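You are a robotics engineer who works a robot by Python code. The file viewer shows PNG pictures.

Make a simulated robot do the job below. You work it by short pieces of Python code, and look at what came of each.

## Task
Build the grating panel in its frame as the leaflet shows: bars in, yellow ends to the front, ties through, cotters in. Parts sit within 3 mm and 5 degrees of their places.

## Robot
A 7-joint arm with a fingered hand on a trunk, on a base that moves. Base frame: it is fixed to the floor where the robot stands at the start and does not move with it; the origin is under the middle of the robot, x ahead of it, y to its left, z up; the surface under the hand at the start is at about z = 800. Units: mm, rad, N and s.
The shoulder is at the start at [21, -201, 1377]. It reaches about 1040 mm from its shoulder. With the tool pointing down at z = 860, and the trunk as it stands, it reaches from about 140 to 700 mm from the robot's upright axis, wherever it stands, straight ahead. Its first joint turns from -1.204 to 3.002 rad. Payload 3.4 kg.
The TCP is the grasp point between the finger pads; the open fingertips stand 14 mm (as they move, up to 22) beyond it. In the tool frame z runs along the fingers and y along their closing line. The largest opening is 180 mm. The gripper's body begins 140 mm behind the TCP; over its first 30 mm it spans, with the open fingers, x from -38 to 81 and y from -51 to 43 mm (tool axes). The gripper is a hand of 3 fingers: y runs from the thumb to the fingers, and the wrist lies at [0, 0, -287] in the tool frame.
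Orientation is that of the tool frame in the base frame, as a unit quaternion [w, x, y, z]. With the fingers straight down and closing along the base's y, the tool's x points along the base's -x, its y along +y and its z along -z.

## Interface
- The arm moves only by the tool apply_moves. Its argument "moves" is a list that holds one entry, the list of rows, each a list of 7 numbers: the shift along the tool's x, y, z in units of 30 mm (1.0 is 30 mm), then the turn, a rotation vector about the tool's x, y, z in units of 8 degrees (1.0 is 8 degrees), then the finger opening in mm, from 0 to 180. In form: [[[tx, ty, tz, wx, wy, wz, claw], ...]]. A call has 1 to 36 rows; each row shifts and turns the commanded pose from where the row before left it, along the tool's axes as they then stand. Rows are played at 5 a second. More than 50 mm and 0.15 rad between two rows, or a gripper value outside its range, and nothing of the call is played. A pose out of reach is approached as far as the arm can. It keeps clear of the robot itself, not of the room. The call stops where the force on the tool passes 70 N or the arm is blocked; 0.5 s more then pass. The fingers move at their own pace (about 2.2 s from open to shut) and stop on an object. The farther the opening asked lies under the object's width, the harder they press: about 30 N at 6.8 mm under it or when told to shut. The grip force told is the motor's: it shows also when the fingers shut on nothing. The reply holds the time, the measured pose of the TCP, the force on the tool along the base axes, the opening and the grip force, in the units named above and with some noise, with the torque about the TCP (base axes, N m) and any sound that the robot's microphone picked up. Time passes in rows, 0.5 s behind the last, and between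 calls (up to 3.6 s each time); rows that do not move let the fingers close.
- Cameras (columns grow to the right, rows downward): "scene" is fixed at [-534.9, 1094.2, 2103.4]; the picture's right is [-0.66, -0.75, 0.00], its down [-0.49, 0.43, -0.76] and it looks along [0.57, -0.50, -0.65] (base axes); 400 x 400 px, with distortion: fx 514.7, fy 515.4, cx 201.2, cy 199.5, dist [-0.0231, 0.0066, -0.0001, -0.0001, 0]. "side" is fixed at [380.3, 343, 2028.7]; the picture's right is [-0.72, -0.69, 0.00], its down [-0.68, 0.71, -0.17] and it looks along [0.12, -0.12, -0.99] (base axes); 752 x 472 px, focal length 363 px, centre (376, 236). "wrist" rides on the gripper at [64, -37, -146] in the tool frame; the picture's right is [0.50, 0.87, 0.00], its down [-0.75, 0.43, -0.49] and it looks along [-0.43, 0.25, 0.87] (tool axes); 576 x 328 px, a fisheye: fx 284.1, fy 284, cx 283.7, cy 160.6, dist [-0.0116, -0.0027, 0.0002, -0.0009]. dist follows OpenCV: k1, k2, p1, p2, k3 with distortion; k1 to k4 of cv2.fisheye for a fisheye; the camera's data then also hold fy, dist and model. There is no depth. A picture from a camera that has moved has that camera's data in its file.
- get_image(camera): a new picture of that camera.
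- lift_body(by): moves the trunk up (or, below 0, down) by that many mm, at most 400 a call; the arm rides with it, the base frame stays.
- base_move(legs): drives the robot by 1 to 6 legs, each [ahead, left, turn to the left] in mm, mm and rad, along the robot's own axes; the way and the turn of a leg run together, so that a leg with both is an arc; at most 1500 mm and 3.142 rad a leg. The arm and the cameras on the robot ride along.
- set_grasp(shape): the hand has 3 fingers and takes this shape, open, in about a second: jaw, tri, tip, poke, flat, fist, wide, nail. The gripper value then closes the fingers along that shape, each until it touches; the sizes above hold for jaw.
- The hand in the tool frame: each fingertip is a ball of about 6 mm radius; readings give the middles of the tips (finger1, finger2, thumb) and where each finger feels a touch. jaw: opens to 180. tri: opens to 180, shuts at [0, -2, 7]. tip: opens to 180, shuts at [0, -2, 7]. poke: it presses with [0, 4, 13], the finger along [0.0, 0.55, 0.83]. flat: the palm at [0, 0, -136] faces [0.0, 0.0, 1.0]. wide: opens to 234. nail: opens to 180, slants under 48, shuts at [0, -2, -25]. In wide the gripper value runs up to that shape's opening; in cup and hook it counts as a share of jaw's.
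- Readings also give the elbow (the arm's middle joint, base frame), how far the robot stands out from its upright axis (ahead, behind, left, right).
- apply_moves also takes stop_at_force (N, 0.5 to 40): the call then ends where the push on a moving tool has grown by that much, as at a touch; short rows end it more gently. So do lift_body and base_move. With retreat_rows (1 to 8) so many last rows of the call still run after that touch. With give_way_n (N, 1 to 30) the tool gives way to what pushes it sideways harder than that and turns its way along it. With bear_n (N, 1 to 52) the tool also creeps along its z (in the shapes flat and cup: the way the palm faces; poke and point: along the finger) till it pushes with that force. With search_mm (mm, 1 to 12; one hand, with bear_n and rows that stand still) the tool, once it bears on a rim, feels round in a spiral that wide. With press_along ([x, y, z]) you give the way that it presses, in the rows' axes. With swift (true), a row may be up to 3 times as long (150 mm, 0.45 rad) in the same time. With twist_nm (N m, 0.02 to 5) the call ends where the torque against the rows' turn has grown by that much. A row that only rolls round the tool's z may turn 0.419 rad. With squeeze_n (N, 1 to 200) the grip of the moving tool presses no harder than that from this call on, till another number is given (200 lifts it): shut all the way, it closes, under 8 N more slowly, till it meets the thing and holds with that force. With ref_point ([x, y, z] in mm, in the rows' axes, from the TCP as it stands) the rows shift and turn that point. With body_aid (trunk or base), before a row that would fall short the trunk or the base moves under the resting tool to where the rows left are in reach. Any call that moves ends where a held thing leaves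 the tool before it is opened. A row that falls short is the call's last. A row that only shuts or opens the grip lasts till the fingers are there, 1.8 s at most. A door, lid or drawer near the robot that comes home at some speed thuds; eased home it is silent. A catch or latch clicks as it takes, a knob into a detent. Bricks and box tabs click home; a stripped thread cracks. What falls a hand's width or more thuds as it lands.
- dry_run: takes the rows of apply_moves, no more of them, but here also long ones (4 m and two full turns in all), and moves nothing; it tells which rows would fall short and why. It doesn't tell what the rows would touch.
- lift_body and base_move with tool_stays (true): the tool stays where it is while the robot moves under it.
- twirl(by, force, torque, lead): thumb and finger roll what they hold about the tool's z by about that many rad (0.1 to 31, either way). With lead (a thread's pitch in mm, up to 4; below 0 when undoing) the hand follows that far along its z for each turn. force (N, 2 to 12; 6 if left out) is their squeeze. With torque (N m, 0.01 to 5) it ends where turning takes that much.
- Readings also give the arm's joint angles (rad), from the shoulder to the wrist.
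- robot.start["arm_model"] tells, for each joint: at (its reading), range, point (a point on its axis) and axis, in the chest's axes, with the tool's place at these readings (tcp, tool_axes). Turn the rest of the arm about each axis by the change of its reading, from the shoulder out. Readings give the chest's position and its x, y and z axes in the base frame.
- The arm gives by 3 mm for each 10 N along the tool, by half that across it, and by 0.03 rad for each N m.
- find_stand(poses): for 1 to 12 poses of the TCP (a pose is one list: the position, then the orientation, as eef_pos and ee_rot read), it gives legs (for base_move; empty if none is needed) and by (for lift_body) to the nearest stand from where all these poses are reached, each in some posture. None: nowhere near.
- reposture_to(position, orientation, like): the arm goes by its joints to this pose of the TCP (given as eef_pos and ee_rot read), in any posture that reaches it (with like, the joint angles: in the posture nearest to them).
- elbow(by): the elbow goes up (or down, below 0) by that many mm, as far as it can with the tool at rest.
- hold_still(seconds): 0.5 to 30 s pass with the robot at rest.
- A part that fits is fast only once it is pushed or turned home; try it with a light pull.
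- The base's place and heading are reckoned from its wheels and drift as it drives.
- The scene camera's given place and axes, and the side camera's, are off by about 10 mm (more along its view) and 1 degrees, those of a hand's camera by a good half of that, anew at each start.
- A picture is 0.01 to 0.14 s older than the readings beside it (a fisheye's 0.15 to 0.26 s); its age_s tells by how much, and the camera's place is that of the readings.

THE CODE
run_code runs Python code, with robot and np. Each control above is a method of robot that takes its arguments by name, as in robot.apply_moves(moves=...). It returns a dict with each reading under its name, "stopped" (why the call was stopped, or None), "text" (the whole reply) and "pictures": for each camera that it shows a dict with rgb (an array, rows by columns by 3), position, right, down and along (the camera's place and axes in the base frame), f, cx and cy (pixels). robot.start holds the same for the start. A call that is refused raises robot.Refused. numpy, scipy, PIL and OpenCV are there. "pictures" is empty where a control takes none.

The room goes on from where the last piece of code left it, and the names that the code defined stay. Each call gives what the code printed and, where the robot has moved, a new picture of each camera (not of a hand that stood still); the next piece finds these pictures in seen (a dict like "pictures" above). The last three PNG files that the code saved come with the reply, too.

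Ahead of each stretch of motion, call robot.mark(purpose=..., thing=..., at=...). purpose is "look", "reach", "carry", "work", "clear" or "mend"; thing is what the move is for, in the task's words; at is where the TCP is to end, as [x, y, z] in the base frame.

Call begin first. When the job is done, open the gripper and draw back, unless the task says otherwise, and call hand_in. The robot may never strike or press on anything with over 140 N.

Request:
begin()

```text
The code runs in /workdir/runs/start0.
clock: 0.0
eef_pos: [479.8, -340.7, 1052.2]
ee_rot: [-0.002, 0.0, 1.0, 0.001]
force: [0.0, 0.2, 0.0]
torque: [0.01, 0.0, 0.03]
gripper_width: 179.8
grip_force: 0.0
shape: jaw
fingertips: [[83.0, 47.4, 6.0], [-82.3, 48.4, 7.8], [0.2, -95.3, 6.5]]
joint angles: [1.066, 1.148, -1.005, 1.74, -1.758, 1.7, 2.093]
elbow: [189.7, -541.5, 1303.5]
trunk travel left (down, up): [-483.0, 60.0]
robot x, y, heading: [2.3, 1.3, 0.0]
stands out: [572.0, 256.0, 238.0, 627.0]
chest position: [3.5, -7.7, 1375.4]
chest axes: [[1.0, 0.0, -0.0043], [0.0, 1.0, 0.0055], [0.0043, -0.0055, 1.0]]
at 0 s; pictures: scene, wrist, side
```

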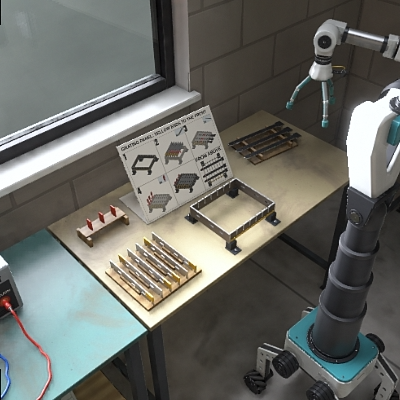

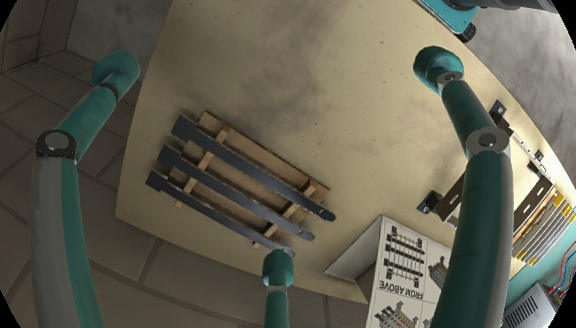

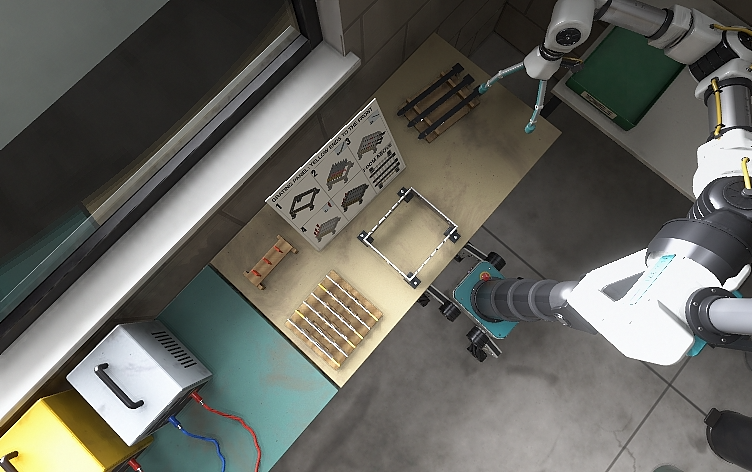

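```python
import cv2, json
from PIL import Image
print(robot.start.keys())
print(robot.start['arm_model'])
for k,p in robot.start['pictures'].items():
    print(k,{a:b for a,b in p.items() if a!='rgb'}, p['rgb'].shape)
def crop(rgb,x0,y0,x1,y1,s,name):
    im=cv2.resize(np.ascontiguousarray(rgb[y0:y1,x0:x1]),None,fx=s,fy=s,interpolation=cv2.INTER_CUBIC)
    Image.fromarray(im).save(name)
P=robot.start['pictures']
crop(P['scene']['rgb'],60,90,320,330,5,'a.png')
crop(P['side']['rgb'],230,40,510,400,4,'b.png')
crop(P['wrist']['rgb'],0,0,576,328,3,'c.png')
```

```text
dict_keys(['stopped', 'text', 'clock', 'eef_pos', 'ee_rot', 'force', 'torque', 'gripper_width', 'grip_force', 'shape', 'fingertips', 'joint angles', 'elbow', 'trunk travel left (down, up)', 'robot x, y, heading', 'stands out', 'chest position', 'chest axes', 'pictures', 'arm_model'])
{'at': [1.06675, 1.1493, -1.00514, 1.73992, -1.75737, 1.69978, 2.09195], 'range': [[-1.15192, 2.96706], [-0.40143, 2.56563], [-2.56563, 2.56563], [0.03491, 2.51327], [-2.86234, 2.86234], [-2.00713, 2.00713], [-3.00197, 3.00197]], 'point': [[16.8, -118.5, 1.3], [16.8, -193.4, 1.7], [58.2, -298.8, -20.5], [184.8, -533.8, -69.0], [298.9, -504.6, -59.9], [473.4, -327.5, -29.7], [473.7, -328.1, -84.7]], 'axis': [[0.0, -1.0, 0.0055], [-0.4808, -0.0048, -0.8768], [0.3588, -0.9135, -0.1917], [-0.0228, -0.2139, 0.9766], [0.8595, 0.4948, 0.1285], [-0.4976, 0.8673, -0.0116], [0.0056, -0.0101, -0.9999]], 'slides': [False, False, False, False, False, False, False], 'tcp': [475.1, -330.5, -316.9], 'tool_axes': [[-1.0, 0.0002, -0.0056], [0.0003, 0.9999, -0.0101], [0.0056, -0.0101, -0.9999]]}
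scene {'position': array([-534.9, 1094.2, 2103.4]), 'right': array([-0.6593, -0.7519,  0.    ]), 'down': array([-0.4911,  0.4306, -0.7572]), 'along': array([ 0.5694, -0.4992, -0.6532]), 'f': 514.7, 'cx': 201.2, 'cy': 199.5, 'fy': 515.4, 'dist': array([-0.0231,  0.0066, -0.0001, -0.0001,  0.    ]), 'model': 'radial', 'age_s': 0.02} (400, 400, 3)
wrist {'position': array([ 417.1, -378.2, 1198.8]), 'right': array([-4.989e-01,  8.666e-01,  5.000e-04]), 'down': array([0.7549, 0.4343, 0.4914]), 'along': array([ 0.4256,  0.2456, -0.871 ]), 'f': 284.1, 'cx': 283.7, 'cy': 160.6, 'fy': 284.0, 'dist': array([-0.0116, -0.0027,  0.0002, -0.0009]), 'model': 'fisheye', 'age_s': 0.198} (328, 576, 3)
side {'position': array([ 380.3,  343. , 2028.7]), 'right': array([-0.7211, -0.6928,  0.    ]), 'down': array([-0.6831,  0.711 , -0.1671]), 'along': array([ 0.1158, -0.1205, -0.9859]), 'f': 363.4, 'cx': 376.0, 'cy': 236.0, 'age_s': 0.032} (472, 752, 3)
at 0 s; pictures: a.png, b.png, c.png
```

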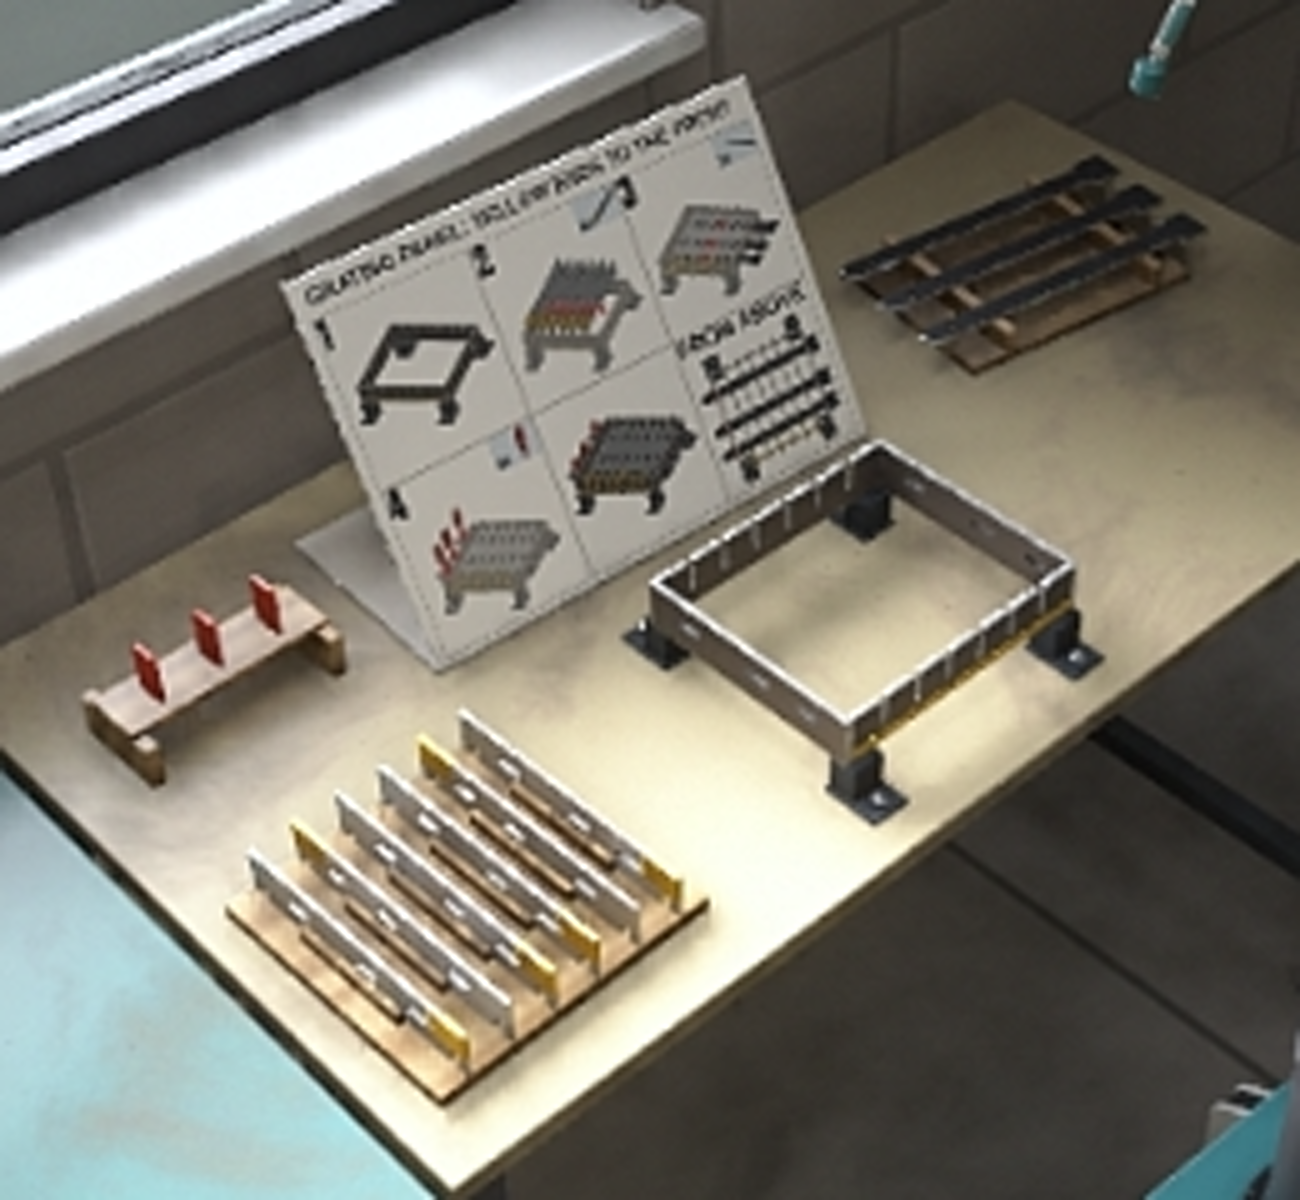

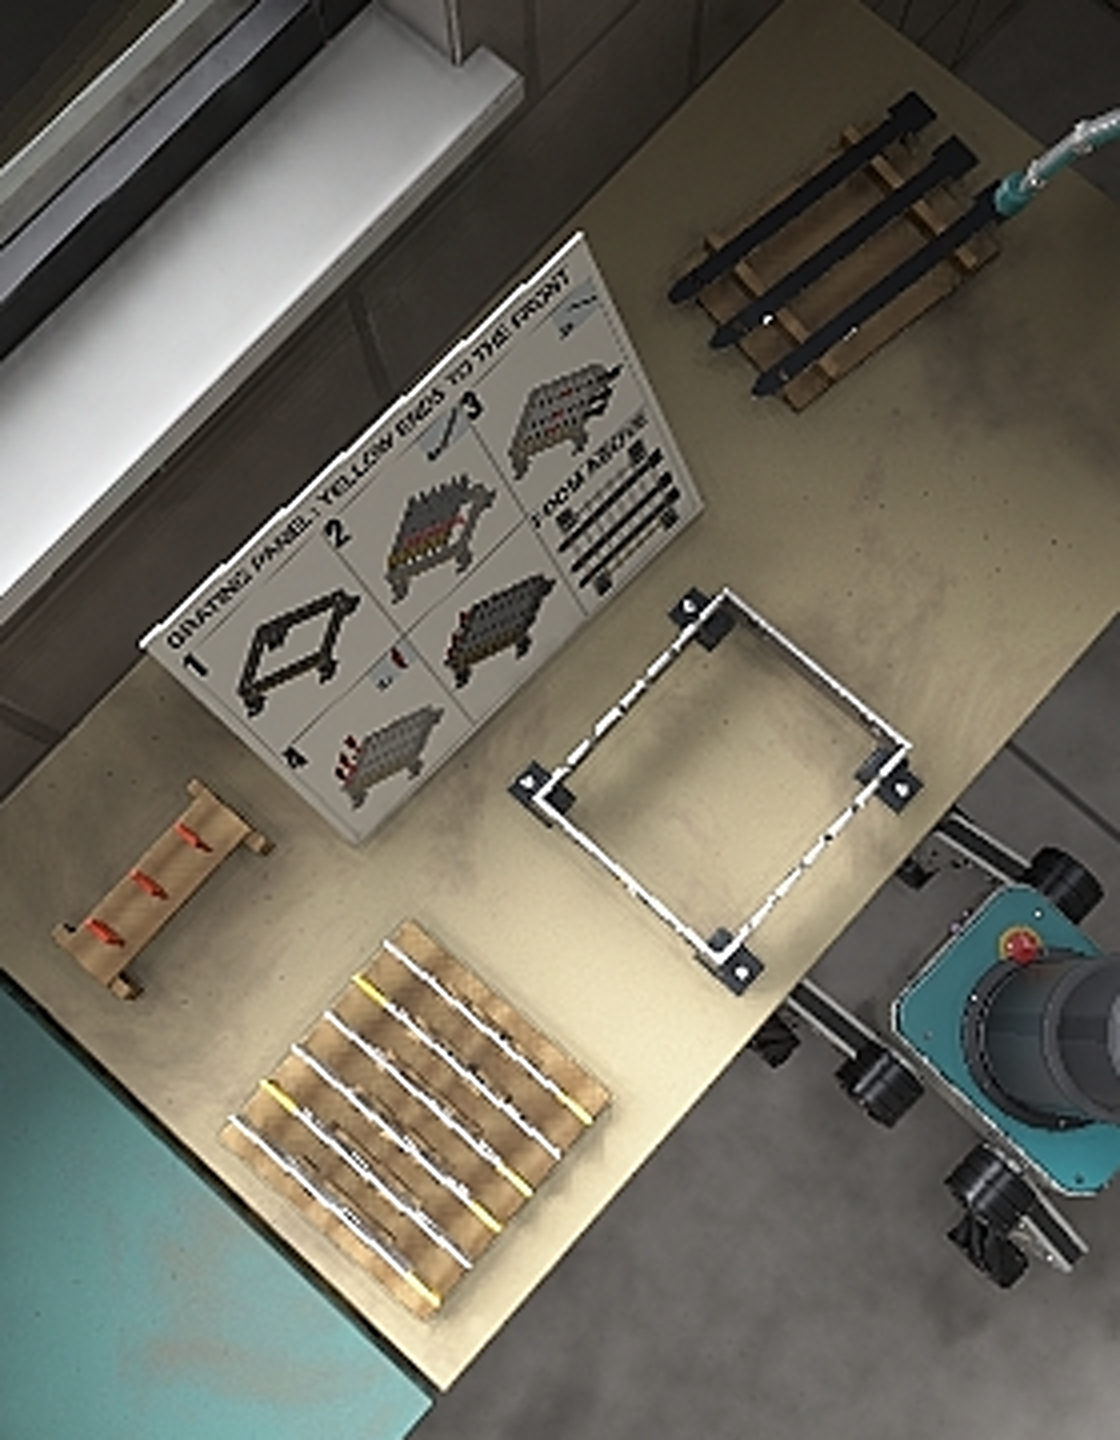

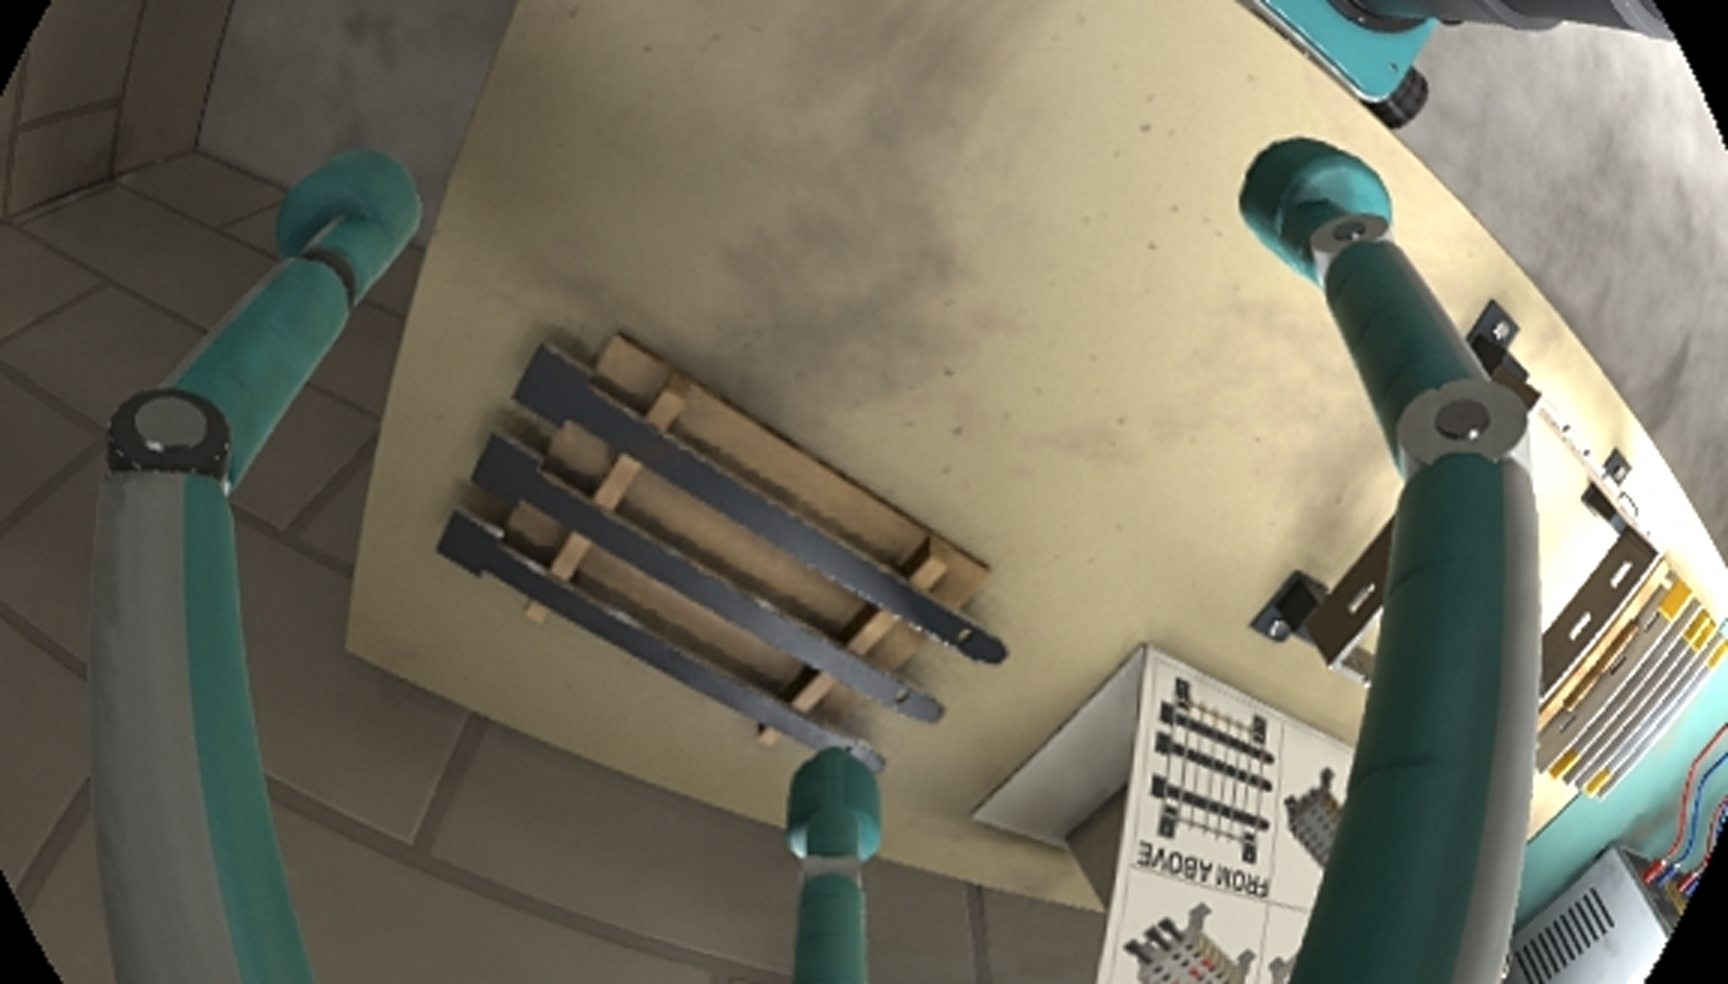

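```python
from scipy.spatial.transform import Rotation as Rot
from scipy.optimize import least_squares
import time
def proj(cam,X):
    X=np.atleast_2d(np.asarray(X,float))-cam['position']
    R=np.array([cam['right'],cam['down'],cam['along']])
    c=X@R.T
    fy=cam.get('fy',cam['f'])
    m=cam.get('model',None)
    if m=='fisheye':
        r=np.hypot(c[:,0],c[:,1])+1e-12; th=np.arctan2(r,c[:,2]); k=cam['dist']
        td=th*(1+k[0]*th**2+k[1]*th**4+k[2]*th**6+k[3]*th**8)
        x=c[:,0]/r*td; y=c[:,1]/r*td
    else:
        x=c[:,0]/c[:,2]; y=c[:,1]/c[:,2]
        if m=='radial':
            k1,k2,p1,p2,k3=cam['dist']; r2=x*x+y*y
            d=1+k1*r2+k2*r2**2+k3*r2**3
            x,y=x*d+2*p1*x*y+p2*(r2+2*x*x), y*d+p1*(r2+2*y*y)+2*p2*x*y
    return np.stack([cam['f']*x+cam['cx'],fy*y+cam['cy']],1)
def ray(cam,uv):
    uv=np.atleast_2d(np.asarray(uv,float))
    fy=cam.get('fy',cam['f']); m=cam.get('model',None)
    x=(uv[:,0]-cam['cx'])/cam['f']; y=(uv[:,1]-cam['cy'])/fy
    if m=='fisheye':
        td=np.hypot(x,y)+1e-12; th=td.copy(); k=cam['dist']
        for i in range(20): th=td/(1+k[0]*th**2+k[1]*th**4+k[2]*th**6+k[3]*th**8)
        c=np.stack([x/td*np.sin(th),y/td*np.sin(th),np.cos(th)],1)
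    else:
        if m=='radial':
            k1,k2,p1,p2,k3=cam['dist']; x0,y0=x.copy(),y.copy()
            for i in range(20):
                r2=x*x+y*y; d=1+k1*r2+k2*r2**2+k3*r2**3
                x,y=(x0-2*p1*x*y-p2*(r2+2*x*x))/d,(y0-p1*(r2+2*y*y)-2*p2*x*y)/d
        c=np.stack([x,y,np.ones_like(x)],1); c/=np.linalg.norm(c,axis=1)[:,None]
    R=np.array([cam['right'],cam['down'],cam['along']])
    return c@R
def onz(cam,uv,z):
    d=ray(cam,uv); t=(z-cam['position'][2])/d[:,2]
    return cam['position']+d*t[:,None]
def tri(pairs):
    A=np.zeros((3,3)); b=np.zeros(3)
    for cam,uv in pairs:
        d=ray(cam,uv)[0]; M=np.eye(3)-np.outer(d,d); A+=M; b+=M@cam['position']
    X=np.linalg.solve(A,b)
    return X,[np.round(proj(c,X)[0]-np.array(uv),1) for c,uv in pairs]
def avgimg(name,n=8):
    acc=None
    for i in range(n):
        r=robot.get_image(camera=name); p=r['pictures'][name]
        acc=p['rgb'].astype(float) if acc is None else acc+p['rgb']
    q=dict(p); q['rgb']=np.clip(acc/n+.5,0,255).astype(np.uint8); return q
def planeview(cam,O,U,V,w,h,s):
    # image of plane O+u*U+v*V, u in 0..w, v in 0..h, s px/mm
    uu,vv=np.meshgrid((np.arange(int(w*s))+.5)/s,(np.arange(int(h*s))+.5)/s)
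    X=np.asarray(O,float)+uu.reshape(-1,1)*np.asarray(U,float)+vv.reshape(-1,1)*np.asarray(V,float)
    p=proj(cam,X).astype(np.float32)
    return cv2.remap(cam['rgb'],p[:,0].reshape(uu.shape),p[:,1].reshape(uu.shape),cv2.INTER_CUBIC)
def topview(cam,x0,x1,y0,y1,z,s,name=None,grid=50,gain=1.0):
    # up = +x, left=+y
    im=planeview(cam,[x1,y1,z],[0,-1,0],[-1,0,0],y1-y0,x1-x0,s)
    im=np.ascontiguousarray(np.clip(im*gain,0,255).astype(np.uint8))
    if grid:
        for x in np.arange(np.ceil(x0/grid)*grid,x1,grid):
            v=int(round((x1-x)*s-.5)); cv2.line(im,(0,v),(14,v),(255,0,255),1); cv2.putText(im,str(int(x)),(16,v+4),0,.45,(255,0,255),1)
        for y in np.arange(np.ceil(y0/grid)*grid,y1,grid):
            u=int(round((y1-y)*s-.5)); cv2.line(im,(u,0),(u,14),(255,0,255),1); cv2.putText(im,str(int(y)),(u-12,28),0,.45,(255,0,255),1)
            for x in np.arange(np.ceil(x0/grid)*grid,x1,grid):
                v=int(round((x1-x)*s-.5)); cv2.circle(im,(u,v),1,(255,0,255),-1)
    if name: Image.fromarray(im).save(name)
    return im
t=time.time()
SC0=avgimg('scene',12); SD0=avgimg('side',12); W0=avgimg('wrist',8)
print(time.time()-t)
r=robot.get_image(camera='side'); print(r['text'])
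topview(SD0,200,850,-600,650,800,1.4,'a.png')
topview(SC0,200,850,-600,650,800,1.4,'b.png')
topview(W0,200,850,-600,650,800,1.4,'c.png')
```

```text
16.16995406150818
taken
at 0 s; pictures: a.png, b.png, c.png
```

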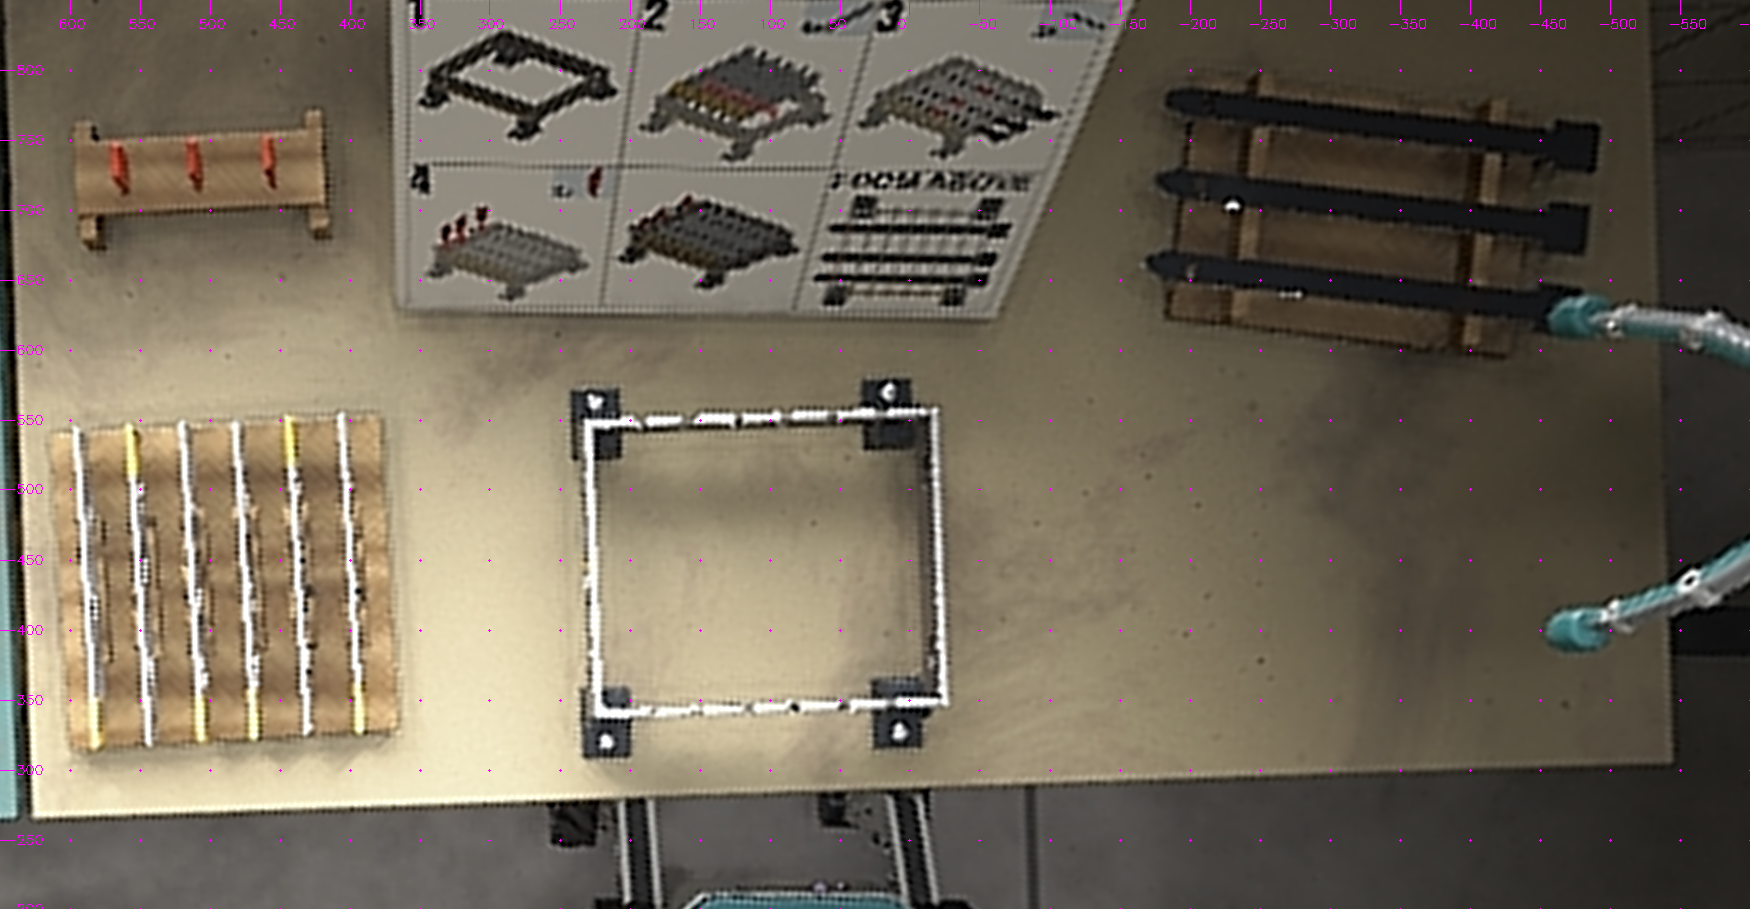

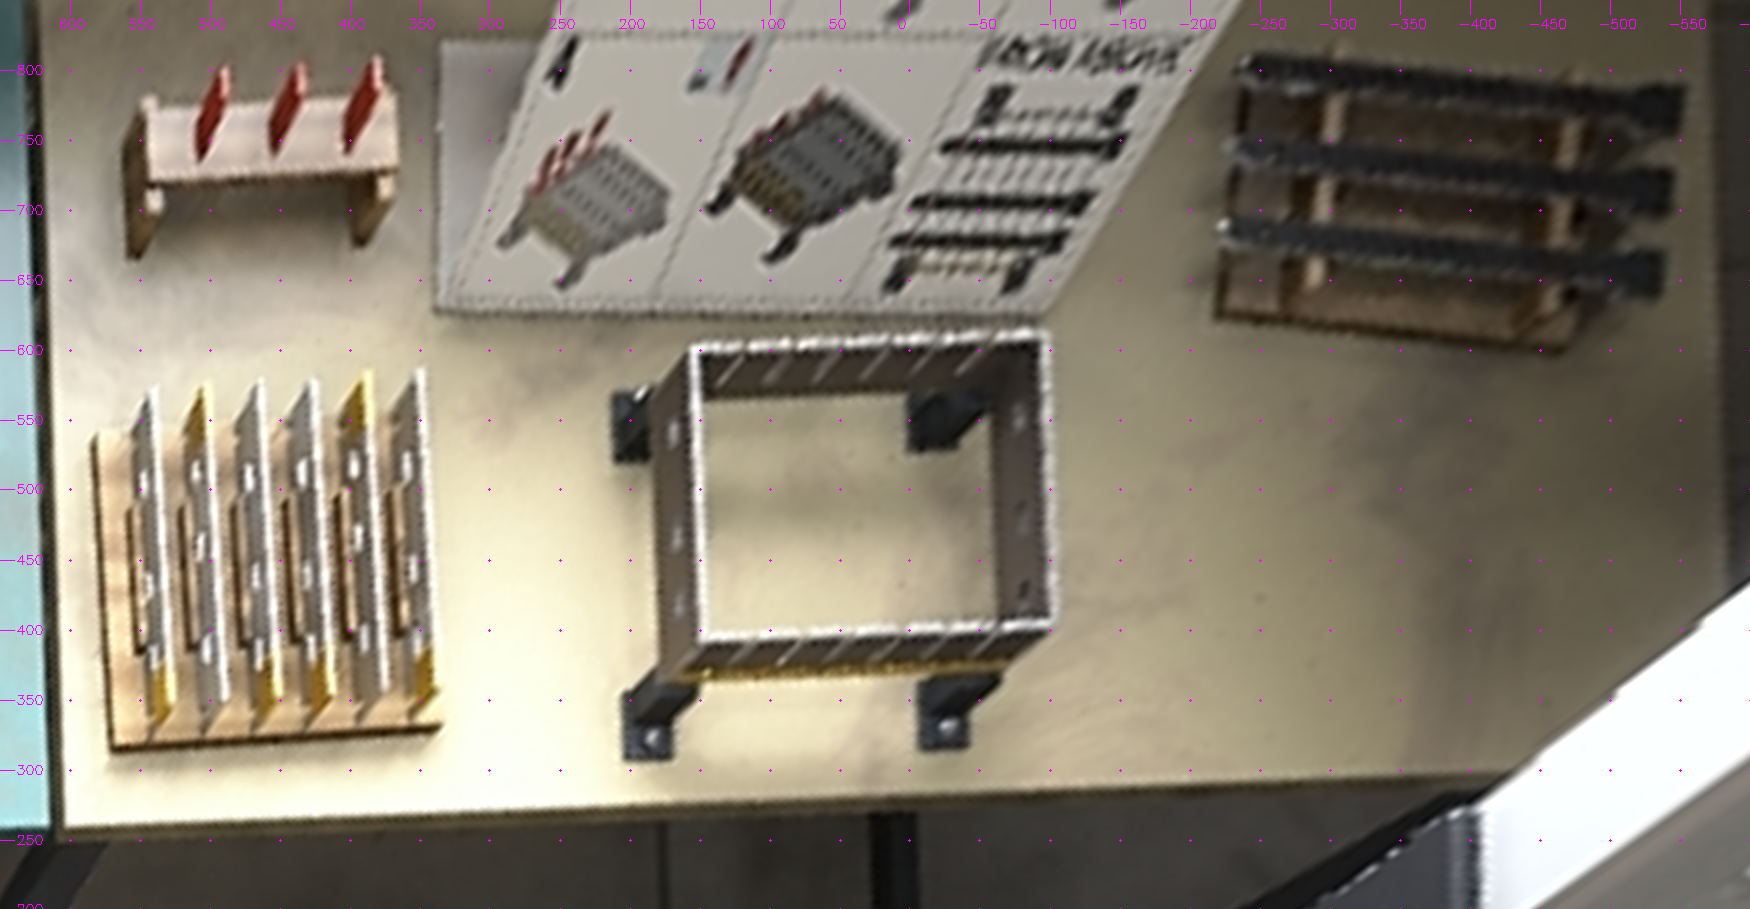

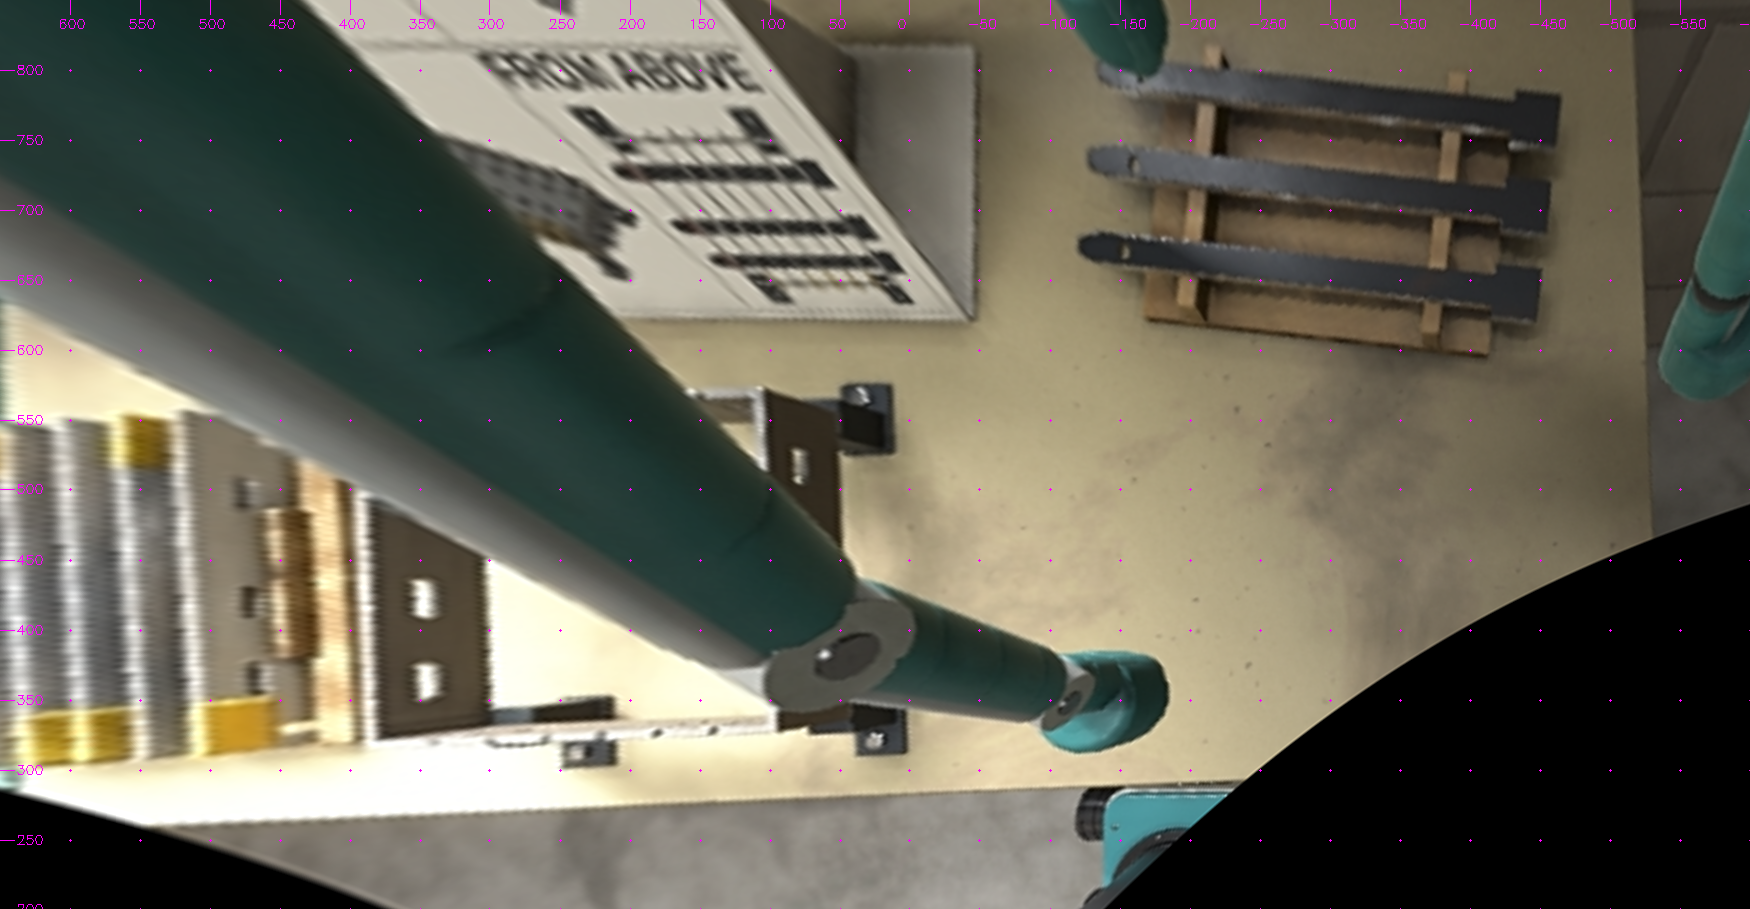

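```python
def rect(cam,pts,w,h):
    H=cv2.getPerspectiveTransform(np.float32([[0,0],[w,0],[w,h],[0,h]]),np.float32(pts))
    return cv2.warpPerspective(cam['rgb'],H,(w,h),flags=cv2.INTER_CUBIC|cv2.WARP_INVERSE_MAP)
a=rect(SD0,[[230+143/4,40+643/4],[230+582/4,40+233/4],[230+705/4,40+507/4],[230+358/4,40+845/4]],1260,890)
b=rect(SC0,[[60+282/5,90+283/5],[60+742/5,90+75/5],[60+870/5,90+440/5],[60+440/5,90+672/5]],1260,890)
Image.fromarray(np.vstack([a,b])).save('a.png')
crop(SC0['rgb'],90,180,400,400,5,'b.png')
crop(SC0['rgb'],70,165,290,320,8,'c.png')
```

```text
at 0 s; pictures: a.png, b.png, c.png
```

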